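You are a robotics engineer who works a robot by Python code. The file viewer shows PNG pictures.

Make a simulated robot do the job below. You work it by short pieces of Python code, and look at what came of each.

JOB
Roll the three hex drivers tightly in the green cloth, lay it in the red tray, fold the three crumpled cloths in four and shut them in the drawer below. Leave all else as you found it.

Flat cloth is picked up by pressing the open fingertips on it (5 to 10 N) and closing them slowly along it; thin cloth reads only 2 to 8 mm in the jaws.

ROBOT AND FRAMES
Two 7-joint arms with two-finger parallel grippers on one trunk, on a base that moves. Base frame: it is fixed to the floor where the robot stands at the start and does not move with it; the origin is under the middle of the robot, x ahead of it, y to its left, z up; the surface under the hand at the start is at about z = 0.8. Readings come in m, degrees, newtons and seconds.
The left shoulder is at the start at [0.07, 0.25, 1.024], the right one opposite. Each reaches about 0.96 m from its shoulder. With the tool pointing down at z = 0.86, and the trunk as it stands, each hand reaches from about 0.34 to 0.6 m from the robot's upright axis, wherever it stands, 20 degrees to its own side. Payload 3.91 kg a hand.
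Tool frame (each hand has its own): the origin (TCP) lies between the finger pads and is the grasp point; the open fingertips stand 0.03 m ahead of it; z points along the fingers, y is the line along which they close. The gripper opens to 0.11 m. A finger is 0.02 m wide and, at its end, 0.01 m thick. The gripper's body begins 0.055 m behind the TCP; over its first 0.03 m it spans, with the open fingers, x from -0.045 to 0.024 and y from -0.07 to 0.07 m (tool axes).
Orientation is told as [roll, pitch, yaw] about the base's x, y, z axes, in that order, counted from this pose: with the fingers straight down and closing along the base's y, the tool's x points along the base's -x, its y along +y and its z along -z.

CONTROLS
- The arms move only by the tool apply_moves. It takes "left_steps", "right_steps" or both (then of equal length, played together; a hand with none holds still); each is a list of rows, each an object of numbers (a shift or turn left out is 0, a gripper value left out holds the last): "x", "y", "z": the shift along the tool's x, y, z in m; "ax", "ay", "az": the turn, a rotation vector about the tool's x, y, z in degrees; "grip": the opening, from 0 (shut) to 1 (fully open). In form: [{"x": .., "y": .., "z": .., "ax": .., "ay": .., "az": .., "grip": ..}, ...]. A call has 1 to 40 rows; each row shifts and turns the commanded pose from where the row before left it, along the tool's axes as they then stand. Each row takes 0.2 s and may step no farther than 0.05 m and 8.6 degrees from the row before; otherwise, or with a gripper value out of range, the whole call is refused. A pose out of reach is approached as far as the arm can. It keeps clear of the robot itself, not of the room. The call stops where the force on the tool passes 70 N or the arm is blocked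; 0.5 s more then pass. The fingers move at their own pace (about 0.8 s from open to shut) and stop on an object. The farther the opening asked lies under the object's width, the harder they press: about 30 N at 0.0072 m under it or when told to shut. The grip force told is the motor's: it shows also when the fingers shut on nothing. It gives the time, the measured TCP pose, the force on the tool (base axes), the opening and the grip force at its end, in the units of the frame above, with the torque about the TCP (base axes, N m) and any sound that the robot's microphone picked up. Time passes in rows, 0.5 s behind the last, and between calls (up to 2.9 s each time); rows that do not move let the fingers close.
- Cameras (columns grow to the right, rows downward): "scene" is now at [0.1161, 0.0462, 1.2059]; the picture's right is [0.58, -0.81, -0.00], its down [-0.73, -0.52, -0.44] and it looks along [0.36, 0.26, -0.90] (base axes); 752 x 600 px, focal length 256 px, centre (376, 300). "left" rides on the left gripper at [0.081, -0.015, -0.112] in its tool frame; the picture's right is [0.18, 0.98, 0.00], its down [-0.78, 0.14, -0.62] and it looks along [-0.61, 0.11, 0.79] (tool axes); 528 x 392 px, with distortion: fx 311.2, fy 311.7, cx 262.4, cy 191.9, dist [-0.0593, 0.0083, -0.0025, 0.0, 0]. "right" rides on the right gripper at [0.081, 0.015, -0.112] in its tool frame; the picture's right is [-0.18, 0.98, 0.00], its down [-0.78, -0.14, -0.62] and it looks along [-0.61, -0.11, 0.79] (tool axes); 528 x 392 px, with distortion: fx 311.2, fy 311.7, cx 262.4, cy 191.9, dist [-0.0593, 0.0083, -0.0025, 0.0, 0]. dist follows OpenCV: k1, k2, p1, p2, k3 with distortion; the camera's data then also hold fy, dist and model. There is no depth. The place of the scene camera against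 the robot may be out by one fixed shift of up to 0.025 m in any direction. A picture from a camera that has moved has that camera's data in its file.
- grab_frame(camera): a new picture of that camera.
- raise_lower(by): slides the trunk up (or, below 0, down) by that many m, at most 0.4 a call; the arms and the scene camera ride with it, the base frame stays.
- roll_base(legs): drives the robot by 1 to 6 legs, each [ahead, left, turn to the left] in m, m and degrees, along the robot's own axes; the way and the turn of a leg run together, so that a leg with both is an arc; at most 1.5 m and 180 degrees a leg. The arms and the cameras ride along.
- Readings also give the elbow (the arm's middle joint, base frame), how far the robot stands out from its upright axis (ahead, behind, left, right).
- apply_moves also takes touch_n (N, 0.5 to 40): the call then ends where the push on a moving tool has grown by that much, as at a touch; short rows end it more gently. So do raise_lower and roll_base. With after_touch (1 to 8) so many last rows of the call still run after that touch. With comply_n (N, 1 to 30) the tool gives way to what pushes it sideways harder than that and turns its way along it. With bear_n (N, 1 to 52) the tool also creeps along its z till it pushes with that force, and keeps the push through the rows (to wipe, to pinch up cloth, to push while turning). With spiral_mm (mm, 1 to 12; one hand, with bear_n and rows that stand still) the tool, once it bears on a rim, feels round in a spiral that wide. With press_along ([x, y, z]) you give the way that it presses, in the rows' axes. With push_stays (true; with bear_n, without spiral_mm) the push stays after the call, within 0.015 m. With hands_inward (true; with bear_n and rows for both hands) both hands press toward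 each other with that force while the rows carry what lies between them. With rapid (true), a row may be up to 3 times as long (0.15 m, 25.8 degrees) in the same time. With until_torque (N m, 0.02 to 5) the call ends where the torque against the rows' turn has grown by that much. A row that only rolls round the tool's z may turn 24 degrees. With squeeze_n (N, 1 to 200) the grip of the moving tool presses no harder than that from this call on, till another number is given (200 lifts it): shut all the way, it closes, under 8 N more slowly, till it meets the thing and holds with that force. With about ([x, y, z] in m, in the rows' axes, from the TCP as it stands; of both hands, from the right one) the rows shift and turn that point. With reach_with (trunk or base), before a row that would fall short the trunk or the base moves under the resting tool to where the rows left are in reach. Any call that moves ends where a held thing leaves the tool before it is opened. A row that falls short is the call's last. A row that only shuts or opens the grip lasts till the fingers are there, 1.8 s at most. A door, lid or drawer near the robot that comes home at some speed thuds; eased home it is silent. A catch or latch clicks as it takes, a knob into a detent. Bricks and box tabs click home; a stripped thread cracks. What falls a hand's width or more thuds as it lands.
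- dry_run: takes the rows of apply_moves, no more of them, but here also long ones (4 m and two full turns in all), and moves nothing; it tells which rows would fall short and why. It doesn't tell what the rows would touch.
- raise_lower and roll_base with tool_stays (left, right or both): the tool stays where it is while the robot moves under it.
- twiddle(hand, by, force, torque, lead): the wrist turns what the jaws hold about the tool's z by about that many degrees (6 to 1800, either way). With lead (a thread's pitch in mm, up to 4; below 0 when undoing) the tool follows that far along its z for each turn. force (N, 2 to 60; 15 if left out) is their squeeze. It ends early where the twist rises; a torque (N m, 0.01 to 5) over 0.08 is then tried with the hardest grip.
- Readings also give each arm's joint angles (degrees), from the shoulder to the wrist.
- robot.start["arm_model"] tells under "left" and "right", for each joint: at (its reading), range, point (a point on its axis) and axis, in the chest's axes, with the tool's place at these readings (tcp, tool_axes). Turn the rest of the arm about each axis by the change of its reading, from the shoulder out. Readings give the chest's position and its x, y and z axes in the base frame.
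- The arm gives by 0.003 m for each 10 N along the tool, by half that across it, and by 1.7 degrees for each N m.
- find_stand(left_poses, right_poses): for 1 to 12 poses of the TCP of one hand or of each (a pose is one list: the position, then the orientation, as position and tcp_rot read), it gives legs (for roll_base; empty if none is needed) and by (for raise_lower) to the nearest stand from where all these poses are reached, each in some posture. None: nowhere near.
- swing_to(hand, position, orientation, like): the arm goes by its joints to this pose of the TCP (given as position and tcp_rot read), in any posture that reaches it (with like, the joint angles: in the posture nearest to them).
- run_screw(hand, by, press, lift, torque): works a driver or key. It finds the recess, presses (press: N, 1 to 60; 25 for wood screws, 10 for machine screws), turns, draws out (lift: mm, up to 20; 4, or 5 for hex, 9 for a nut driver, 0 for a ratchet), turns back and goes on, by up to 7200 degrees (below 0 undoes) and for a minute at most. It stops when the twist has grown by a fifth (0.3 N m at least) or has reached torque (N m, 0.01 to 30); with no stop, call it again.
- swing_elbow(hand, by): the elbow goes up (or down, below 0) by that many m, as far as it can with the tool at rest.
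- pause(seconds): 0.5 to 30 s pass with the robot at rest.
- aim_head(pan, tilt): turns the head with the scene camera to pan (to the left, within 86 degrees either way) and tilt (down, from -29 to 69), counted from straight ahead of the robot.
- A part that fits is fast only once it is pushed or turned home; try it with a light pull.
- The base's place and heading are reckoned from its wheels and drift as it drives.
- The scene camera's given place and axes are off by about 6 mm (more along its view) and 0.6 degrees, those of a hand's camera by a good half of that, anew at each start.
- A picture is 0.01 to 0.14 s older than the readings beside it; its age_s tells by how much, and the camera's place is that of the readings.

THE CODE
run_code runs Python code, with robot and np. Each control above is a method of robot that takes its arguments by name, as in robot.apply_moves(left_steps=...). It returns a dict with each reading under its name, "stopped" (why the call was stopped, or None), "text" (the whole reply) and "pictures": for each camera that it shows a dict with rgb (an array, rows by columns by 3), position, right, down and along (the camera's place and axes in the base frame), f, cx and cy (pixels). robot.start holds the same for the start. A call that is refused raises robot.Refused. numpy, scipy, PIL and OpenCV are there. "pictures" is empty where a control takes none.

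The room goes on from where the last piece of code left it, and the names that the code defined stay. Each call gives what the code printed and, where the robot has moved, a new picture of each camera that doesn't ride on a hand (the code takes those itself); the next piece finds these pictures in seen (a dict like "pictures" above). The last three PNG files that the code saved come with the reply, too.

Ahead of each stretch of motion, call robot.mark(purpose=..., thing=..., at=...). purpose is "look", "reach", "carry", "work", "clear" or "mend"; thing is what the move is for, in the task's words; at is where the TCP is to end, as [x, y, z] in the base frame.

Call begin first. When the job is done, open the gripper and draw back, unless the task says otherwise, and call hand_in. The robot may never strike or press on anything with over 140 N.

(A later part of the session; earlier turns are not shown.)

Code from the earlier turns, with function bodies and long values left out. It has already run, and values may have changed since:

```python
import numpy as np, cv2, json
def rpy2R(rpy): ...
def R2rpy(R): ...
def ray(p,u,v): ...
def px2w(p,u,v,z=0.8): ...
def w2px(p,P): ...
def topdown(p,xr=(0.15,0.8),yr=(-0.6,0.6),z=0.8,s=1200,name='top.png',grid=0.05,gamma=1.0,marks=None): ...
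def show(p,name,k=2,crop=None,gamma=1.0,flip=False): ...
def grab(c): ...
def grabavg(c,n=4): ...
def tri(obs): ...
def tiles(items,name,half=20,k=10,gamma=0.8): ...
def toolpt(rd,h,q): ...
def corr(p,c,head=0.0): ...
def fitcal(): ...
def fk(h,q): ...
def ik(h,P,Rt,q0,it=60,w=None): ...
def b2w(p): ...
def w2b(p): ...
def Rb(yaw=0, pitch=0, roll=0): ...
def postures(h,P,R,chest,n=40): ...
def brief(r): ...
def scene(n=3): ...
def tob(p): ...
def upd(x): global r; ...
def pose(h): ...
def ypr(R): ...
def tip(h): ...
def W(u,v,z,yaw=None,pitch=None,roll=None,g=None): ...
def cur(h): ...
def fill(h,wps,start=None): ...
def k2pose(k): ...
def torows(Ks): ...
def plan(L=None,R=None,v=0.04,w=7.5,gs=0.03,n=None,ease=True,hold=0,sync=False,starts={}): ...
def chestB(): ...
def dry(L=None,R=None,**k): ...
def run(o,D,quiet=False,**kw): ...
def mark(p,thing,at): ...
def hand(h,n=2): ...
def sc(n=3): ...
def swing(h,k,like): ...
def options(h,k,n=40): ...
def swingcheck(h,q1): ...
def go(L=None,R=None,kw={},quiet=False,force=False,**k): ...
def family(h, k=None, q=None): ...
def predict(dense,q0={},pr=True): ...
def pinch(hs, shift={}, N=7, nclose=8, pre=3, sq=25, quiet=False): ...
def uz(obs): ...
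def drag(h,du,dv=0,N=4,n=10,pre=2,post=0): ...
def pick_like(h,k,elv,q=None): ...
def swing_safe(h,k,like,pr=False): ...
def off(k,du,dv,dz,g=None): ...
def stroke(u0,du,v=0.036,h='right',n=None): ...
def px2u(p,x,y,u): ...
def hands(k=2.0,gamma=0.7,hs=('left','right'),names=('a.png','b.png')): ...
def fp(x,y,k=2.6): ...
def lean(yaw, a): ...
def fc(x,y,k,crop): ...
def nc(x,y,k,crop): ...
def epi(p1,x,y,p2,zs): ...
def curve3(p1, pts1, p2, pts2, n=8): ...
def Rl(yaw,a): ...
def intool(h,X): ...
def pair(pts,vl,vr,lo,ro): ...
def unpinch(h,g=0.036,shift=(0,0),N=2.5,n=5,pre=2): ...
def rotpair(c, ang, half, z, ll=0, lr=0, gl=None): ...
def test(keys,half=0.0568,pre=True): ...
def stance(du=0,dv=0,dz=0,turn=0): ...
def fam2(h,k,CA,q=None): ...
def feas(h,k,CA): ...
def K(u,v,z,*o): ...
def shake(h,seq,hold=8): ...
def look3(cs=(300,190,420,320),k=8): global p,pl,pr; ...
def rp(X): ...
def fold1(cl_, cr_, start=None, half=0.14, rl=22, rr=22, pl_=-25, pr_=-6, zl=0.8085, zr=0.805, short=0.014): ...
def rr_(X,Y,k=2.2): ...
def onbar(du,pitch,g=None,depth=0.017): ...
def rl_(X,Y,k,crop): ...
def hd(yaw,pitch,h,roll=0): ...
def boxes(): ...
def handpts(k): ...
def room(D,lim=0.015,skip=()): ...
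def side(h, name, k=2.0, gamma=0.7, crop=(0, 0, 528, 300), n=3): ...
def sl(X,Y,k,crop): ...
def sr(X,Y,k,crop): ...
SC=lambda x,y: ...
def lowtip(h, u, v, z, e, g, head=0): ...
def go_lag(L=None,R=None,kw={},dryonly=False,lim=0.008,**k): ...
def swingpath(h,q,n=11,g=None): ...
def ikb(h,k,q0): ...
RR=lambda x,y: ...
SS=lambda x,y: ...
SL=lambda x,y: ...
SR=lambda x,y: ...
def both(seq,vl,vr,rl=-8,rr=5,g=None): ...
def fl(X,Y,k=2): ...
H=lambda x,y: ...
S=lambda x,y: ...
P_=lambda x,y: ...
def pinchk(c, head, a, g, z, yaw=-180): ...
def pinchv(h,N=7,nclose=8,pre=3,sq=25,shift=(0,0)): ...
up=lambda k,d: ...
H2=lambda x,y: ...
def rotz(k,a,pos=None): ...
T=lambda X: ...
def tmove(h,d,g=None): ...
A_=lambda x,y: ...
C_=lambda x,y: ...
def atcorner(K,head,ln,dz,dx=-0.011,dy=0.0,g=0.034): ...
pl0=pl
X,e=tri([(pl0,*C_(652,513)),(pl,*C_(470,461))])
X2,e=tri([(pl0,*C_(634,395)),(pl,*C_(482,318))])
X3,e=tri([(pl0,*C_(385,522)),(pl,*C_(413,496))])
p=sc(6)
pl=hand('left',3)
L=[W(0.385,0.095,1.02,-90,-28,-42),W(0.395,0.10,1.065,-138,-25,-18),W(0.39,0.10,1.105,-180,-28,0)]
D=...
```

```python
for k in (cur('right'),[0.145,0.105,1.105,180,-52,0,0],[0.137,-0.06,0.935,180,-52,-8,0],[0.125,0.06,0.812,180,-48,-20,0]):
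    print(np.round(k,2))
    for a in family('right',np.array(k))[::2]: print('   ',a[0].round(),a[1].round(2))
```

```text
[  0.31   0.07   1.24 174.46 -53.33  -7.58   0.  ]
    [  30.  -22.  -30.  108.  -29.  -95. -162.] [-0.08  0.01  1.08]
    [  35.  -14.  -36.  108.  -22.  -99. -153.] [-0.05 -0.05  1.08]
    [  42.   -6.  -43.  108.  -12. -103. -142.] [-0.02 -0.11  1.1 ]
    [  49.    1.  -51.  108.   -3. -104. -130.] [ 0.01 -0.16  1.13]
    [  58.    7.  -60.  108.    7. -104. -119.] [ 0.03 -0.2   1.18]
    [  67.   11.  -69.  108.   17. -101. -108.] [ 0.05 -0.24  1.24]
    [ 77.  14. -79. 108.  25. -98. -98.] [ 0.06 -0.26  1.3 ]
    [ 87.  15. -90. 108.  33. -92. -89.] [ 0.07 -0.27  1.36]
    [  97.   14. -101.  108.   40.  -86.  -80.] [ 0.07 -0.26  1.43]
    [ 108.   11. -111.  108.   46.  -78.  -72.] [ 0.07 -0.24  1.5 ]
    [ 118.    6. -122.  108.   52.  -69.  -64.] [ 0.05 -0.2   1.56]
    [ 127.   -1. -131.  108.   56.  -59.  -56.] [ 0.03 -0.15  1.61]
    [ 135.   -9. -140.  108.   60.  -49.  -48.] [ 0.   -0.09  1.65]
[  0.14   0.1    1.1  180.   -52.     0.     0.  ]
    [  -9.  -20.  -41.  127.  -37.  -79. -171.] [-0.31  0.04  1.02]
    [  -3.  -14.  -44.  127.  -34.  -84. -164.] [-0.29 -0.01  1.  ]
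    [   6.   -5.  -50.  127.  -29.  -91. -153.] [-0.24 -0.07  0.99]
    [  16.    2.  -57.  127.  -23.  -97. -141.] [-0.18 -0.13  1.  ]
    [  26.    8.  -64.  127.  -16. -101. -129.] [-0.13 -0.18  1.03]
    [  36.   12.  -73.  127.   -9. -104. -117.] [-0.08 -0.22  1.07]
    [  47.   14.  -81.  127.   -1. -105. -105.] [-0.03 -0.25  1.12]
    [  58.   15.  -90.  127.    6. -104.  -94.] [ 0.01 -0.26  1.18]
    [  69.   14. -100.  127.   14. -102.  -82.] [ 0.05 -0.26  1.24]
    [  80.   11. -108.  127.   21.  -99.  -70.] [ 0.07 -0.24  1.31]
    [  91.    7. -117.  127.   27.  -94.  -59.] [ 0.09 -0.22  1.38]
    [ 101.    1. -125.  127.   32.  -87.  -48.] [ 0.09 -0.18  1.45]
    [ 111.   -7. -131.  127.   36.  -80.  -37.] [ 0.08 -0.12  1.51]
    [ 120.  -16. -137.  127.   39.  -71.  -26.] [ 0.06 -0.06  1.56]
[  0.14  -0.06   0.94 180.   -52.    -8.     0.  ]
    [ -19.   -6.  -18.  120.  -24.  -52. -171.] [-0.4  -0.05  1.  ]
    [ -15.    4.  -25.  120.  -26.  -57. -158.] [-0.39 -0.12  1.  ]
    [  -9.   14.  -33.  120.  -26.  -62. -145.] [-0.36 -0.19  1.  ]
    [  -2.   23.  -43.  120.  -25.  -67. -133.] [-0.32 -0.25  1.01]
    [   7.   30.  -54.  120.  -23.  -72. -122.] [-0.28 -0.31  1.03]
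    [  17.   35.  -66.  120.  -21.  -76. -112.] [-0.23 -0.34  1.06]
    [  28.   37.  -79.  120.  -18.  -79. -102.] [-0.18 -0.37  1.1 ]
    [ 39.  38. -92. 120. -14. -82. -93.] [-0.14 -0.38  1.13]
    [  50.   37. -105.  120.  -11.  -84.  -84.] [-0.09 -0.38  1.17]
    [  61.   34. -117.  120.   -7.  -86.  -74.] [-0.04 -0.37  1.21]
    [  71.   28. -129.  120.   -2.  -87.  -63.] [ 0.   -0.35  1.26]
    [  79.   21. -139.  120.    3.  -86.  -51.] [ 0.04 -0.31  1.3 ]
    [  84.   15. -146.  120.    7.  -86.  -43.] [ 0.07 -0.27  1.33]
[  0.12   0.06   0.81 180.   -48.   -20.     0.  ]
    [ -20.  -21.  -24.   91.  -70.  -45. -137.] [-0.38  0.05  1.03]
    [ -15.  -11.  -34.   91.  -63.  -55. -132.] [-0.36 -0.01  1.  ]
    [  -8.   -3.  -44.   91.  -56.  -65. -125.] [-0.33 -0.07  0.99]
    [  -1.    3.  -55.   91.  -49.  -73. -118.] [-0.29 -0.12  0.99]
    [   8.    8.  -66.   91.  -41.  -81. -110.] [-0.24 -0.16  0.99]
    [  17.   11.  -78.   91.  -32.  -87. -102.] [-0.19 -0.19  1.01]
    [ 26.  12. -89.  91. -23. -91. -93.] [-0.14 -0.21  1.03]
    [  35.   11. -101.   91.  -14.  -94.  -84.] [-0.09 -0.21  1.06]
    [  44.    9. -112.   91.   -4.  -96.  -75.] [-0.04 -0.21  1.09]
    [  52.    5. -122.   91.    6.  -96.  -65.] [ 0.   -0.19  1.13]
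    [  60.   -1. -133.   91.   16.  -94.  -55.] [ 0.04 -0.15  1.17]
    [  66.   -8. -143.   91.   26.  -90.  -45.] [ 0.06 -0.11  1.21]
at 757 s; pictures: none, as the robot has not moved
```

```python
mark('work','white cloth: spread and fold',[0.12,0.105,1.12])
x=upd(robot.swing_elbow(hand='right',by=-0.145)); brief(x)
Ls=[W(0.385,0.095,1.02,-90,-28,-42),W(0.395,0.10,1.065,-138,-25,-18),W(0.39,0.10,1.105,-180,-28,0)]
Rs=[W(0.27,0.08,1.215,*hd(180,-54,-6)),W(0.195,0.095,1.165,*hd(180,-52,-3)),W(0.145,0.105,1.105,180,-52,0)]
lay=[(0.108,1.088),(0.086,1.064),(0.042,1.043),(-0.002,1.002),(-0.04,0.95)]
Ll=[W(0.389,v,z,-180,-27,0) for v,z in lay]; Rl=[W(0.137,v,z,180,-52,-4) for v,z in lay]
o,D=dry(Ls,Rs,v=0.025,w=7,sync=True); room(D,0.04)
o,D=dry(Ls+Ll+[W(0.378,0.07,0.815,-180,-22,-18)],Rs+Rl+[W(0.125,0.06,0.812,180,-48,-18)],v=0.04,w=8,sync=True); room(D,0.02)
```

```text
t=758.8 stop=None base=[-0.2985, 0.1901, -18.6] chest z=1.3844
 left: P[0.3464 0.1134 1.0025] tip[0.3567 0.0879 0.9904] rpy[ -0.1 -66.2 -67.9] F[-0.6 -0.1  0.2] op=0.0018 gf=30.3 el[0.07 0.57 1.18] q[ 48  39 -74  88  98 -14 -43]
 right: P[0.2866 0.0734 1.2526] tip[0.3106 0.0696 1.2351] rpy[  0.   54.2 170.9] F[ 1.7 -1.7 -0.3] op=0.0018 gf=29.3 el[-0.03 -0.09  1.09] q[  39   -9  -40  109  -16 -102 -146]
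  | stops so far: 1
23 rows: every row is in reach
 model left err 0.0001 elbow v 0.44 0.57 zmin 1.17 j6 69 end [0.19 0.44 1.41] [  94.   22. -109.   90.   65.  -69.  -93.]
 model right err 0.0002 elbow v -0.14 -0.09 zmin 1.0 j6 104 end [-0.18 -0.14  1.  ] [  17.    3.  -57.  128.  -23.  -97. -140.]
  shelf distance 0.311
  left {}
  right {}
  hands apart 0.078 13
38 rows: every row is in reach
 model left err 0.0002 elbow v 0.27 0.57 zmin 1.17 j6 69 end [0.16 0.4  1.22] [  67.   16. -113.   64.   58.  -31. -101.]
 model right err 0.0002 elbow v -0.29 -0.09 zmin 0.99 j6 104 end [-0.28 -0.14  0.99] [   2.    6.  -58.   92.  -45.  -74. -116.]
 GUARD ['right elbow at wall']
  shelf distance 0.311
  left {'fingers/bench': (0.0077, 38)}
  right {'fingers/bench': (0.0099, 38)}
  hands apart 0.078 14
at 759 s; pictures: scene
```

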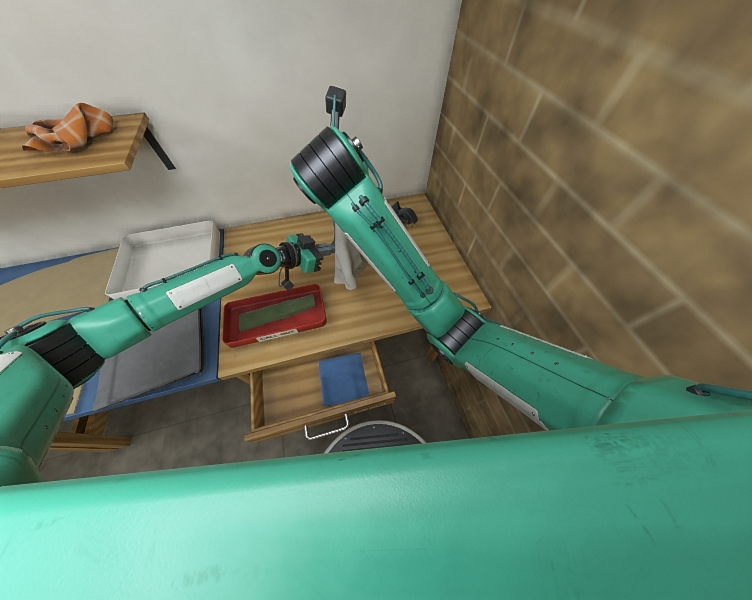

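```python
go(Ls,Rs,v=0.025,w=7,sync=True,hold=4)
pl=hand('left',3); pr=hand('right',3); p=sc(6)
show(pl,'a.png',k=2,gamma=1.0); show(pr,'b.png',k=2,gamma=0.8); show(p,'c.png',k=5,crop=(260,170,440,390),gamma=0.8)
```

```text
t=766.6 stop=None base=[-0.2985, 0.1901, -18.6] chest z=1.3852
 left: P[0.3751 0.0992 1.132 ] tip[0.3893 0.0994 1.1056] rpy[  -0.4   28.2 -179.9] F[ 0.1 -0.4 -0.3] op=0.0018 gf=30.1 el[0.18 0.44 1.41] q[  95   22 -109   90   65  -69  -92]
 right: P[0.1204 0.1053 1.1242] tip[0.144  0.1052 1.1057] rpy[   0.1   51.9 -180. ] F[ 1.  -1.7 -0.5] op=0.0018 gf=30.0 el[-0.18 -0.14  1.01] q[  16    2  -58  128  -23  -98 -140]
  | left joints allow a turn about the tool's z of: [80.0, -330.0]
  | right joints allow a turn about the tool's z of: [50.0, -150.0]
  | stops so far: 1
at 767 s; pictures: scene, a.png, b.png, c.png
```

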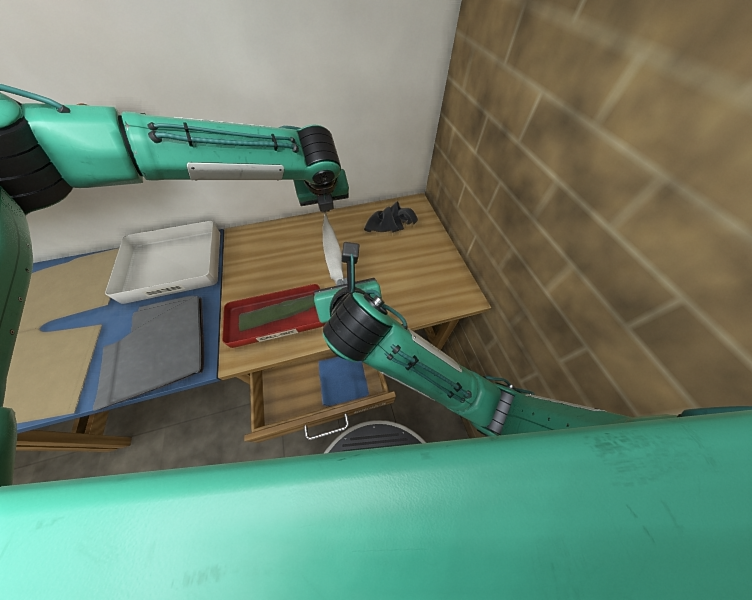

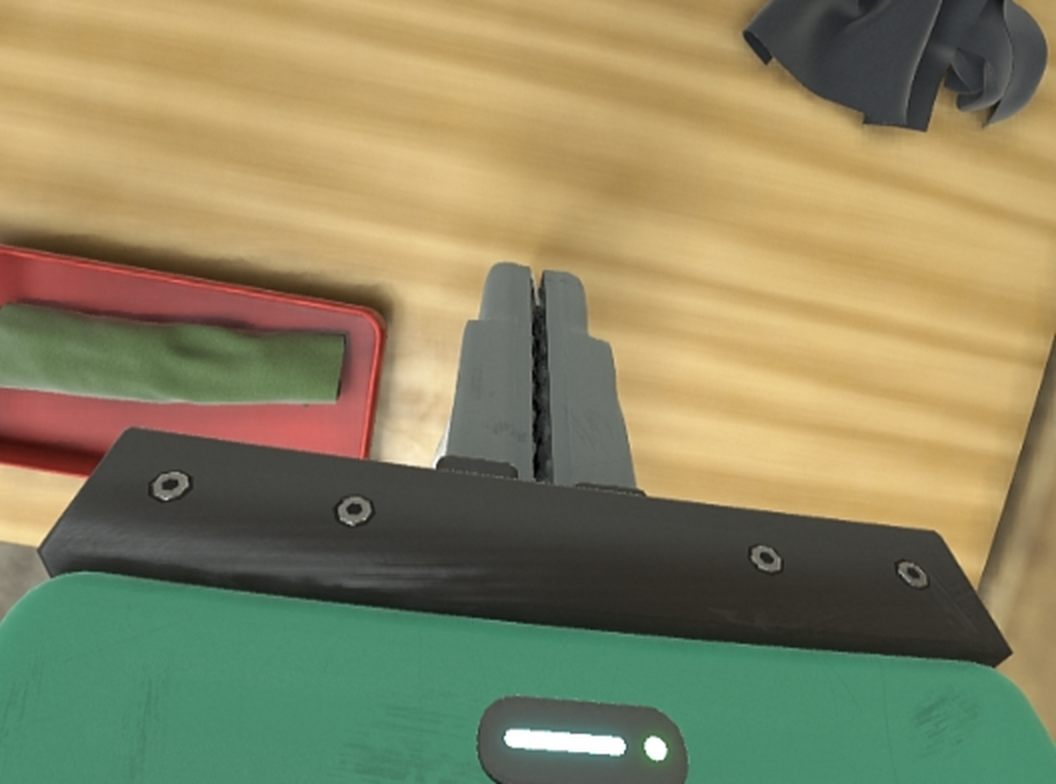

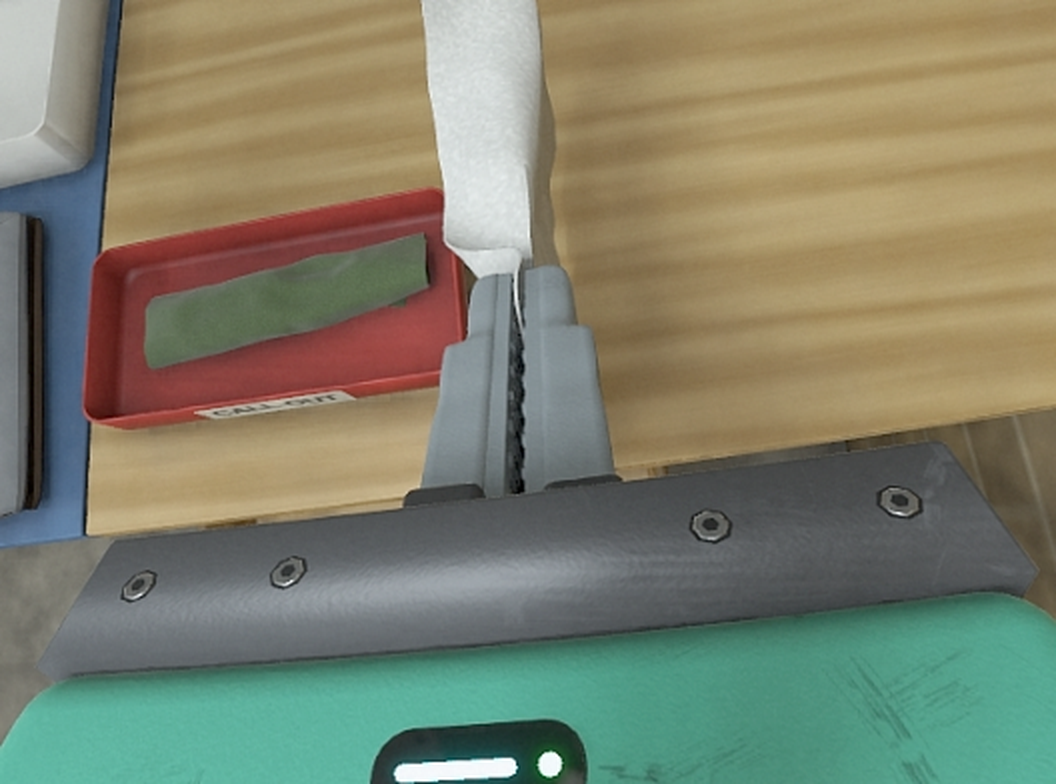

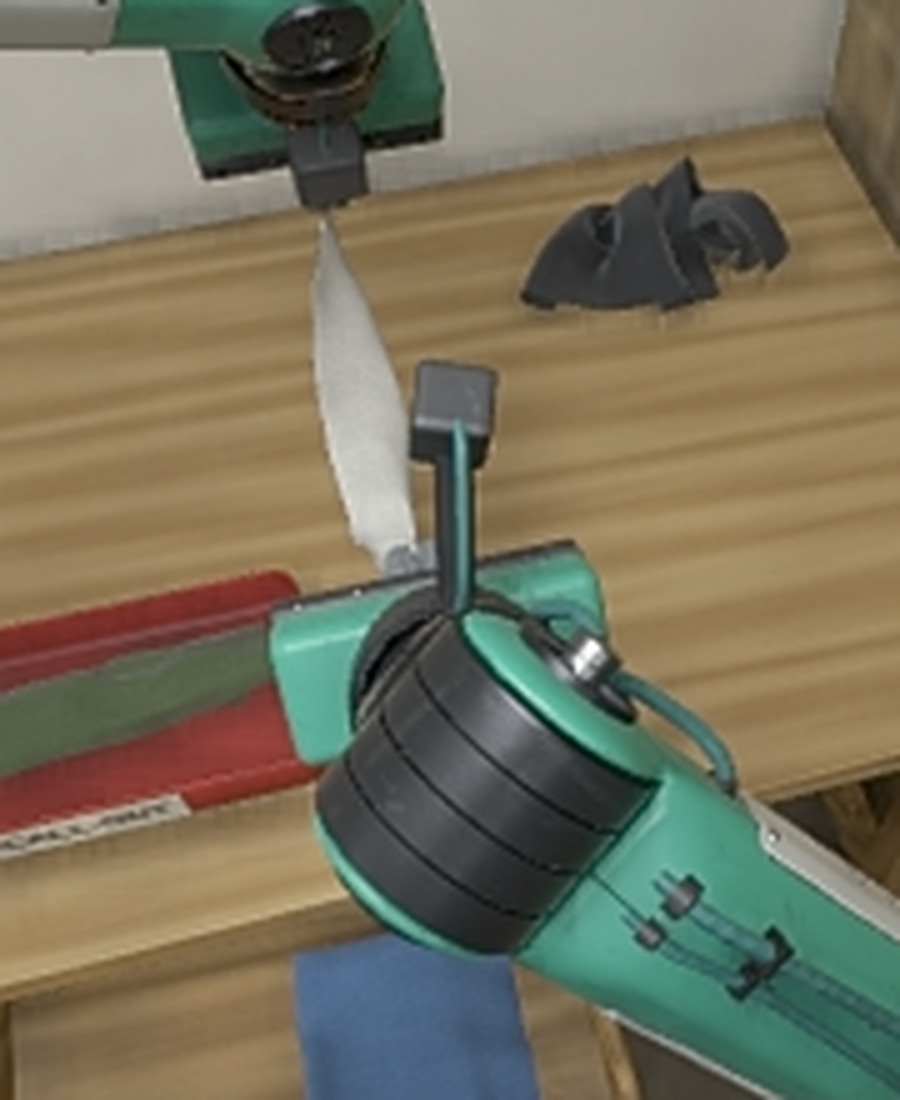

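```python
lay=[(0.128,1.10),(0.118,1.083),(0.086,1.064),(0.042,1.043),(-0.002,1.002),(-0.04,0.95)]
Ll=[W(0.392,v,z,-180,-27,0) for v,z in lay]
for rl_ in (-12,-18):
    Rl=[W(0.136,v,z,180,-55,rl_*f) for (v,z),f in zip(lay,(0,0.1,0.3,0.55,0.8,1))]
    o,D=dry(Ll+[W(0.39,-0.055,0.935,-180,-26,0),W(0.378,0.07,0.815,-180,-22,-18)],Rl+[W(0.135,-0.055,0.935,180,-55,rl_),W(0.125,0.06,0.812,180,-50,-20)],v=0.02,w=8,sync=True); room(D,0.02)
```

```text
25 rows: every row is in reach
 model left err 0.0002 elbow v 0.25 0.46 zmin 1.22 j6 69 end [0.16 0.4  1.22] [  66.   16. -112.   63.   58.  -31. -102.]
 model right err 0.0 elbow v -0.28 -0.13 zmin 0.99 j6 98 end [-0.27 -0.15  0.99] [   4.    6.  -61.   90.  -46.  -77. -112.]
 GUARD ['right elbow at wall']
  shelf distance 0.362
  left {'fingers/bench': (0.0077, 25)}
  right {'fingers/bench': (0.0097, 25)}
  hands apart 0.126 0
25 rows: every row is in reach
 model left err 0.0002 elbow v 0.25 0.46 zmin 1.22 j6 69 end [0.16 0.4  1.22] [  66.   16. -112.   63.   58.  -31. -102.]
 model right err 0.0 elbow v -0.26 -0.13 zmin 0.99 j6 98 end [-0.26 -0.15  0.99] [   5.    7.  -63.   90.  -45.  -78. -111.]
 GUARD ['right elbow at wall']
  shelf distance 0.362
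  left {'fingers/bench': (0.0077, 25)}
  right {'fingers/bench': (0.0097, 25)}
  hands apart 0.126 0
at 767 s; pictures: scene
```

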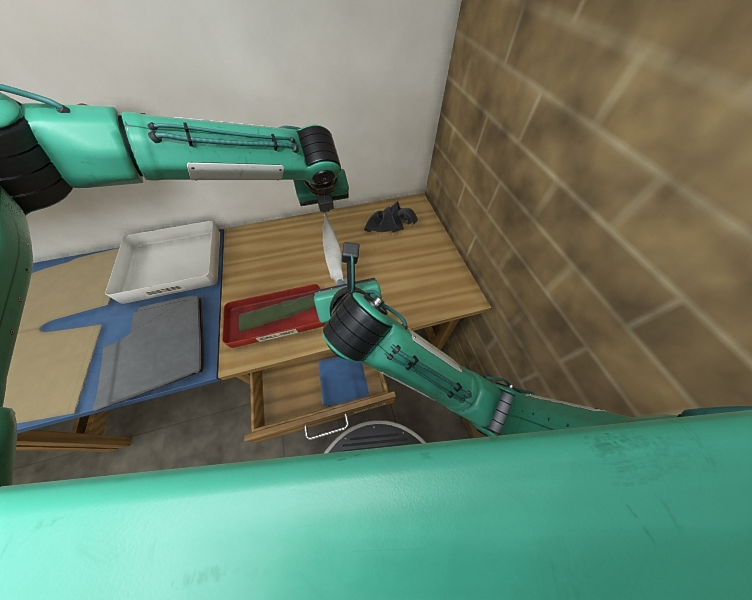

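```python
x=upd(robot.swing_elbow(hand='right',by=-0.03)); brief(x)
for rl_ in (-12,):
    Rl=[W(0.136,v,z,180,-55,rl_*f) for (v,z),f in zip(lay,(0,0.1,0.3,0.55,0.8,1))]
    o,D=dry(Ll+[W(0.39,-0.055,0.935,-180,-26,0),W(0.378,0.07,0.815,-180,-22,-18)],Rl+[W(0.135,-0.055,0.935,180,-55,rl_),W(0.125,0.06,0.812,180,-50,-20)],v=0.02,w=8,sync=True); room(D,0.02)
```

```text
t=767.7 stop=None base=[-0.2985, 0.1901, -18.6] chest z=1.3847
 left: P[0.3756 0.0997 1.1318] tip[0.3898 0.0998 1.1053] rpy[ -0.3  28.1 179.6] F[-0.  -0.5 -0.2] op=0.0018 gf=29.9 el[0.18 0.44 1.41] q[  95   22 -109   90   65  -69  -93]
 right: P[0.1212 0.1053 1.1243] tip[0.1449 0.1052 1.1058] rpy[  0.1  52.  179.9] F[ 1.3 -1.5 -0.8] op=0.0018 gf=30.0 el[-0.21 -0.11  1.  ] q[  12   -1  -54  128  -26  -95 -146]
  | right hand out of reach, approached as far as the arm can: row 1
  | stops so far: 1
25 rows: every row is in reach
 model left err 0.0002 elbow v 0.25 0.46 zmin 1.22 j6 68 end [0.16 0.4  1.22] [  66.   16. -112.   63.   58.  -31. -102.]
 model right err 0.0 elbow v -0.26 -0.1 zmin 0.98 j6 95 end [-0.29 -0.12  0.98] [  -1.    3.  -55.   90.  -51.  -72. -116.]
 GUARD ['right elbow at wall']
  shelf distance 0.362
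  left {'fingers/bench': (0.0077, 25)}
  right {'fingers/bench': (0.0097, 25)}
  hands apart 0.126 0
at 768 s; pictures: scene
```

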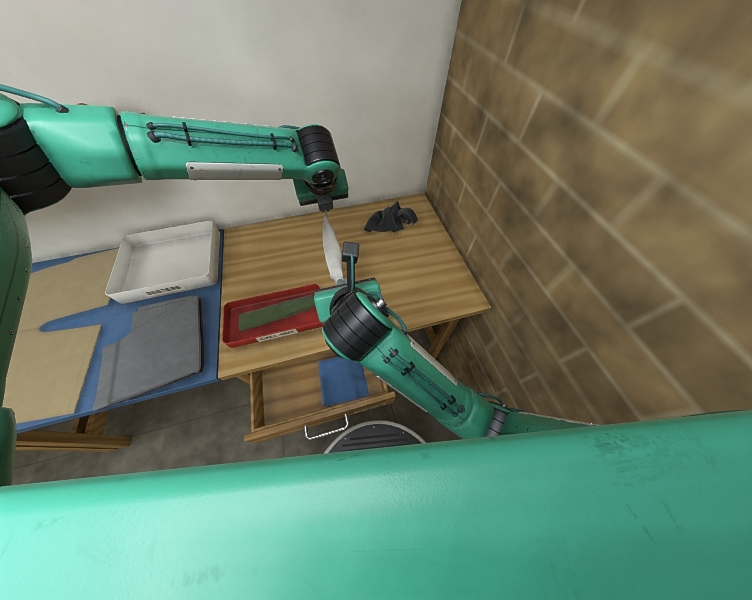

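```python
Rl=[W(0.136,v,z,180,-55,-16*f) for (v,z),f in zip(lay,(0,0.1,0.3,0.55,0.8,1))]
o,D=dry(Ll,Rl,v=0.014,sync=True)
go(Ll,Rl,v=0.014,sync=True,hold=1)
pl=hand('left',3); pr=hand('right',3); p=sc(6)
show(pl,'a.png',k=2,gamma=1.0); show(pr,'b.png',k=2,gamma=0.8); show(p,'c.png',k=6,crop=(290,220,450,390),gamma=0.9)
```

```text
21 rows: every row is in reach
 model left err 0.0002 elbow v 0.27 0.46 zmin 1.3 j6 68 end [0.17 0.27 1.3 ] [  78.   -2. -112.   58.   61.  -60.  -94.]
 model right err 0.0002 elbow v -0.23 -0.1 zmin 0.99 j6 95 end [-0.3  -0.23  1.  ] [   1.   19.  -50.  118.  -37.  -77. -128.]
  shelf distance 0.361
t=773.1 stop=None base=[-0.2985, 0.1901, -18.6] chest z=1.3848
 left: P[ 0.3793 -0.04    0.9767] tip[ 0.393 -0.04   0.95 ] rpy[   0.1   27.1 -179.8] F[-1.1 -0.3 -0.3] op=0.0018 gf=30.3 el[0.17 0.28 1.3 ] q[  78   -2 -112   58   61  -61  -94]
 right: P[ 0.1116 -0.0309  0.9667] tip[ 0.1352 -0.039   0.95  ] rpy[  15.8   54.6 -179.8] F[ 1.7 -0.9 -0.2] op=0.0018 gf=29.9 el[-0.3  -0.23  1.  ] q[   1   19  -50  119  -37  -77 -128]
  | left joints allow a turn about the tool's z of: [80.0, -300.0]
  | right joints allow a turn about the tool's z of: [110.0, -130.0]
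  | stops so far: 1
at 773 s; pictures: scene, a.png, b.png, c.png
```

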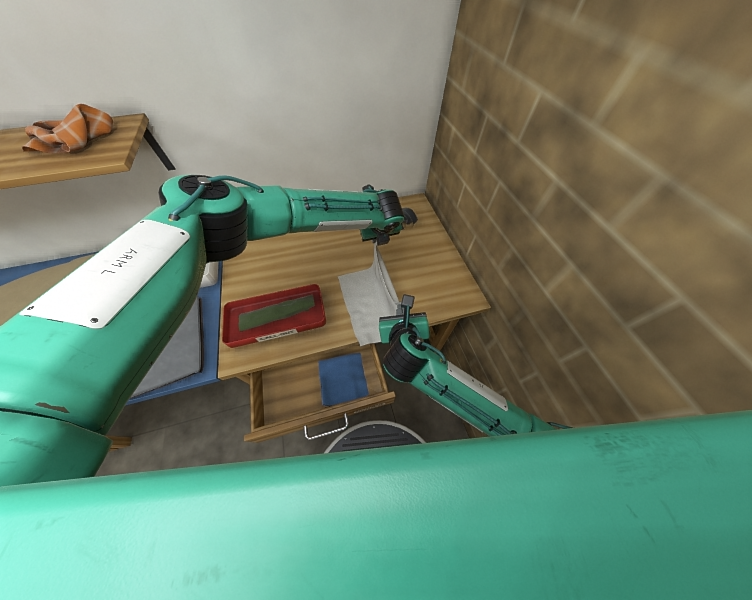

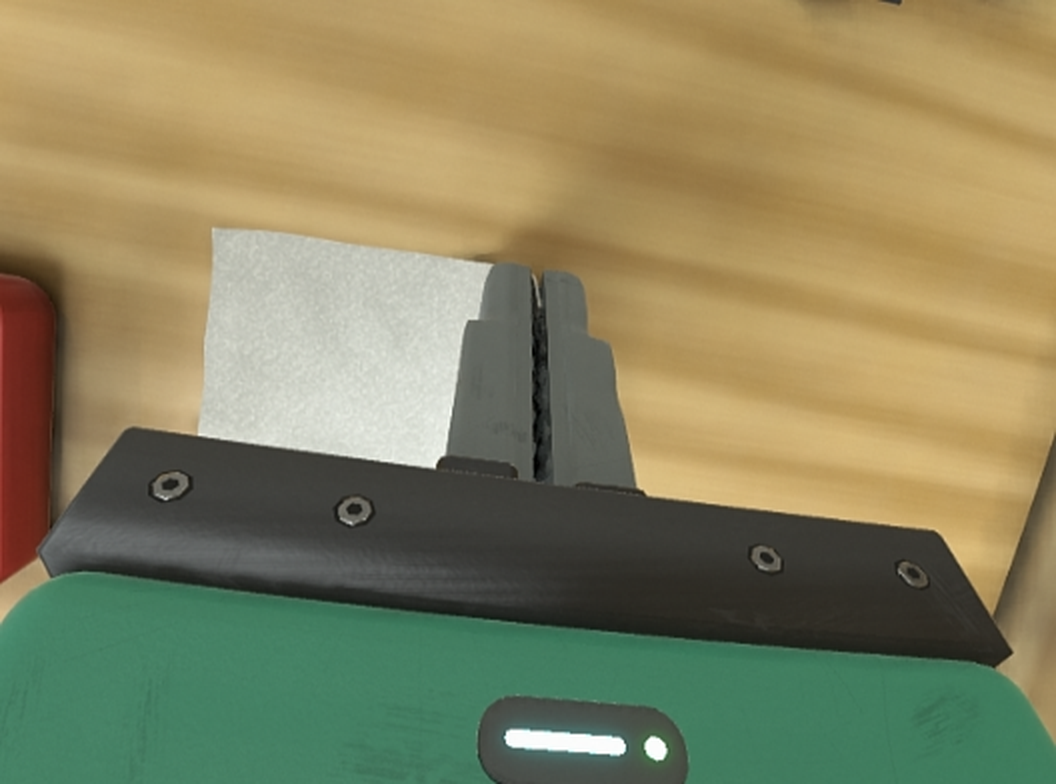

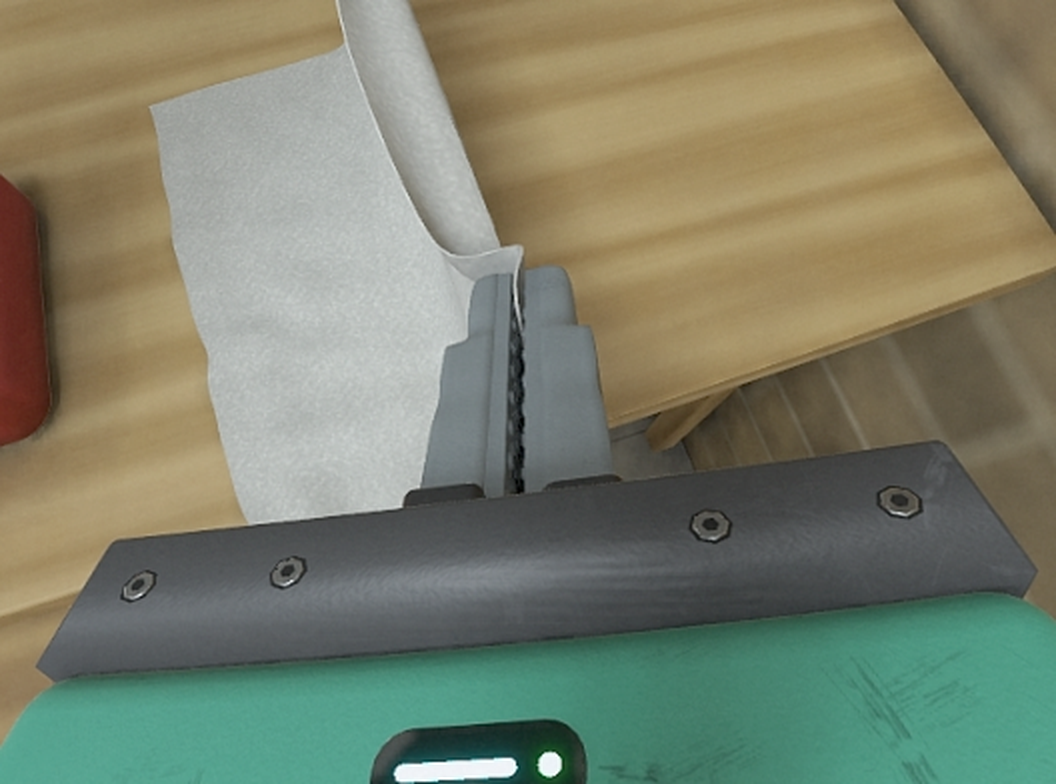

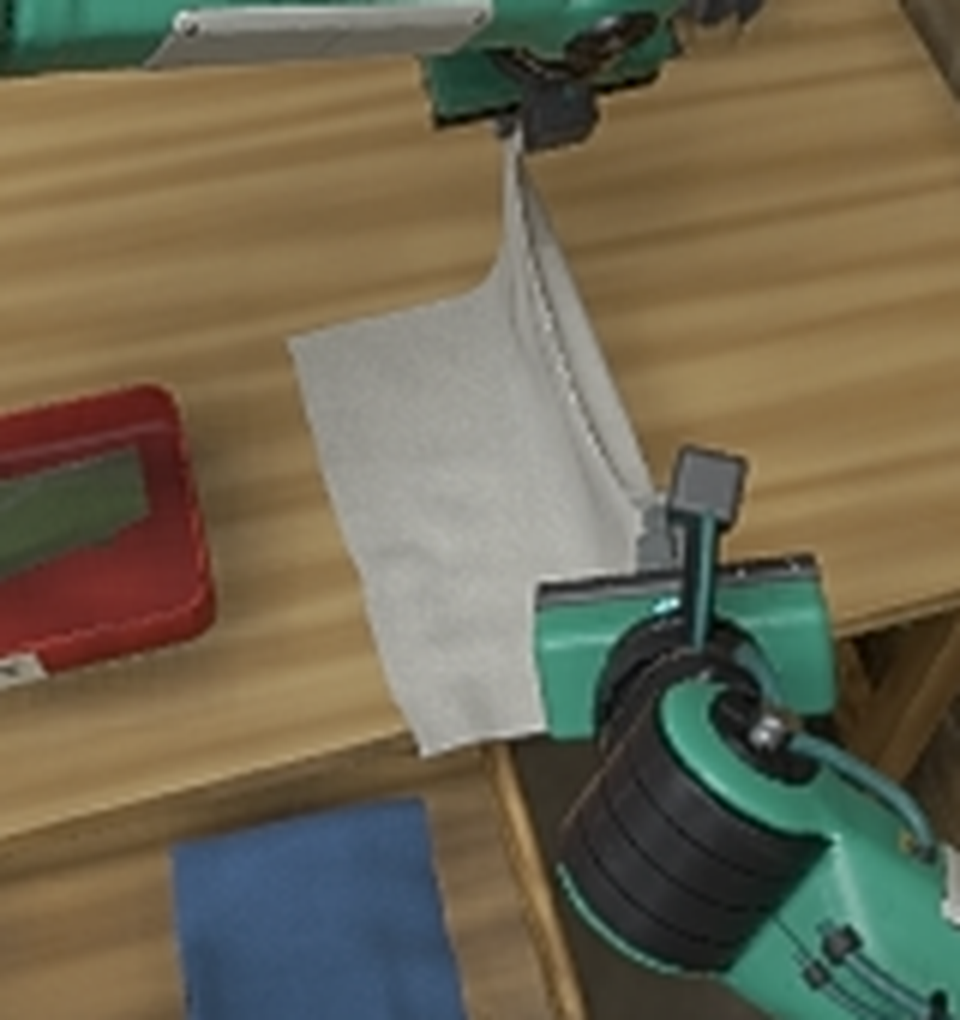

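```python
print('far corner: left cam',px2w(pl,212/2-.25,228/2-.25,0.802).round(4),'right cam',px2w(pr,150/2-.25,106/2-.25,0.802).round(4),'scene',px2w(p,290+288/6-.42,220+342/6-.42,0.802).round(4))
print('near corner scene',px2w(p,290+423/6-.42,220+757/6-.42,0.801).round(4), 'edge by right cam',px2w(pr,245/2-.25,522/2-.25,0.802).round(4))
topdown(p,(0.06,0.44),(-0.12,0.2),0.802,2400,'a.png',0.02,0.9); topdown(pr,(0.06,0.44),(-0.12,0.2),0.802,2400,'b.png',0.02,0.9)
```

```text
far corner: left cam [0.395  0.1003 0.802 ] right cam [0.3946 0.1111 0.802 ] scene [0.3964 0.101  0.802 ]
near corner scene [0.1161 0.0871 0.801 ] edge by right cam [0.1338 0.0996 0.802 ]
at 773 s; pictures: a.png, b.png
```

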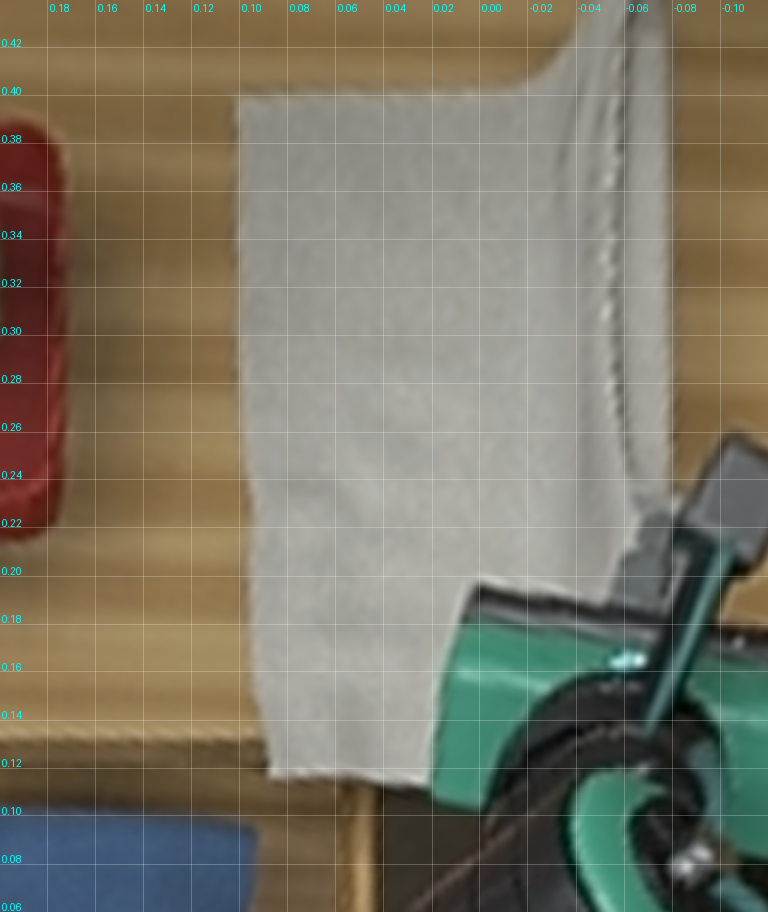

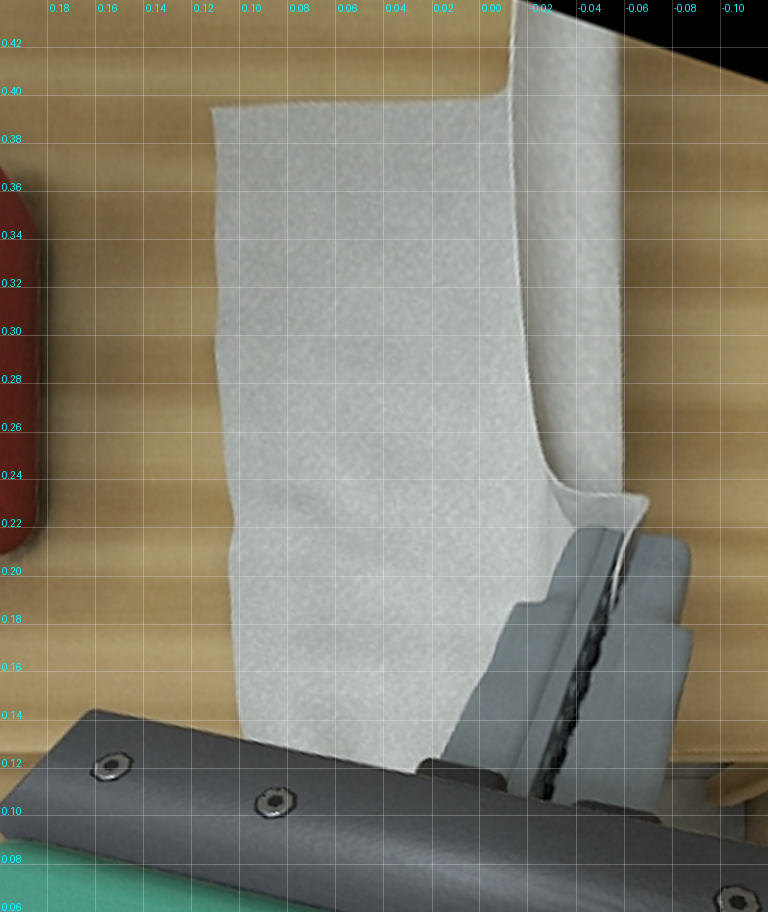

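```python
L,R,n=fold1((0.385,0.098),(0.129,0.092),half=0.144,rl=18,rr=22,pl_=-22,zl=0.815,zr=0.813,short=0.022)
for k,rr_ in zip(R,(-17,-18,-19,-20,-20)): k[3]+=180; k[4]=-54; k[5]=rr_
L=[W(0.39,-0.044,0.935,-180,-25,0)]+L; R=[W(0.134,-0.048,0.935,180,-55,-17)]+R
print(np.round([k[:6] for k in L],3)); print(np.round([k[:6] for k in R],3))
o,D=dry(L,R,v=0.014,sync=True); room(D,0.02)
```

```text
[[   0.39    -0.044    0.935 -180.     -25.       0.   ]
 [   0.388   -0.034    0.922 -178.657  -22.      -1.8  ]
 [   0.387    0.006    0.897 -178.657  -22.      -6.3  ]
 [   0.386    0.04     0.862 -178.657  -22.     -11.7  ]
 [   0.386    0.068    0.83  -178.657  -22.     -16.2  ]
 [   0.386    0.076    0.815 -178.657  -22.     -18.   ]]
[[  0.134  -0.048   0.935 180.    -55.    -17.   ]
 [  0.132  -0.04    0.922 181.343 -54.    -17.   ]
 [  0.131   0.      0.897 181.343 -54.    -18.   ]
 [  0.13    0.034   0.862 181.343 -54.    -19.   ]
 [  0.13    0.062   0.83  181.343 -54.    -20.   ]
 [  0.13    0.07    0.813 181.343 -54.    -20.   ]]
16 rows: every row is in reach
 model left err 0.0001 elbow v 0.27 0.41 zmin 1.22 j6 60 end [0.15 0.41 1.22] [  66.   17. -111.   62.   59.  -31. -103.]
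 model right err 0.0002 elbow v -0.23 -0.13 zmin 0.98 j6 77 end [-0.28 -0.13  0.98] [   1.    4.  -58.   88.  -54.  -72. -111.]
  shelf distance 0.361
  left {'body/tray': (0.0177, 16), 'fingers/bench': (0.0077, 16)}
  right {'fingers/bench': (0.0054, 16)}
  hands apart 0.149 0
at 773 s; pictures: scene
```

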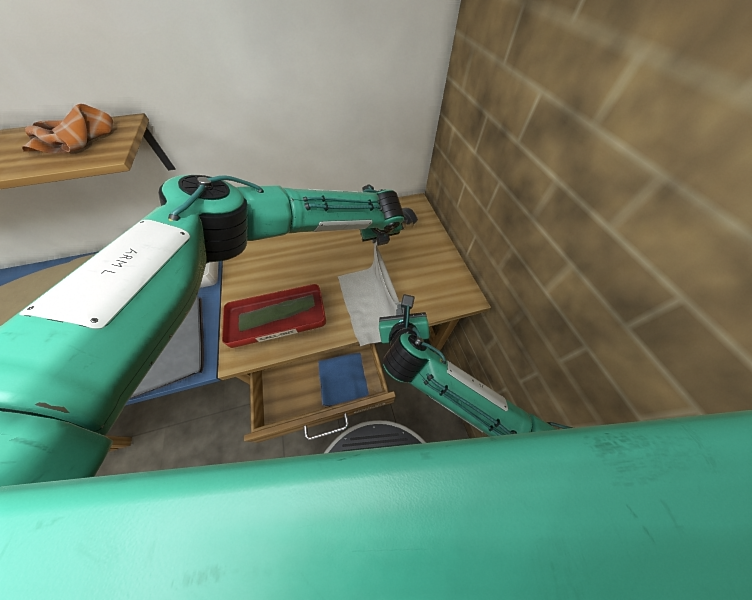

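```python
mark('work','white cloth: first fold',[0.11,0.08,0.83])
go(L,R,v=0.014,sync=True,hold=1)
pl=hand('left',3); pr=hand('right',3); p=sc(6)
show(pl,'a.png',k=2,gamma=1.2); show(pr,'b.png',k=2,gamma=1.0); show(p,'c.png',k=6,crop=(290,220,450,390),gamma=0.9)
```

```text
t=777.6 stop=None base=[-0.2985, 0.1901, -18.6] chest z=1.3851
 left: P[0.3746 0.0856 0.8414] tip[0.3852 0.0765 0.8148] rpy[  18.2   21.3 -178.8] F[-0.6 -0.3 -0.2] op=0.0018 gf=29.9 el[0.15 0.41 1.23] q[  67   16 -112   63   59  -31 -102]
 right: P[0.1075 0.0801 0.8292] tip[0.1303 0.07   0.8127] rpy[  21.4   53.7 -178.1] F[ 1.6 -1.   0.1] op=0.0018 gf=30.4 el[-0.29 -0.13  0.99] q[   1    4  -59   88  -54  -72 -111]
  | left joints allow a turn about the tool's z of: [90.0, -330.0]
  | right joints allow a turn about the tool's z of: [130.0, -130.0]
  | stops so far: 1
at 778 s; pictures: scene, a.png, b.png, c.png
```

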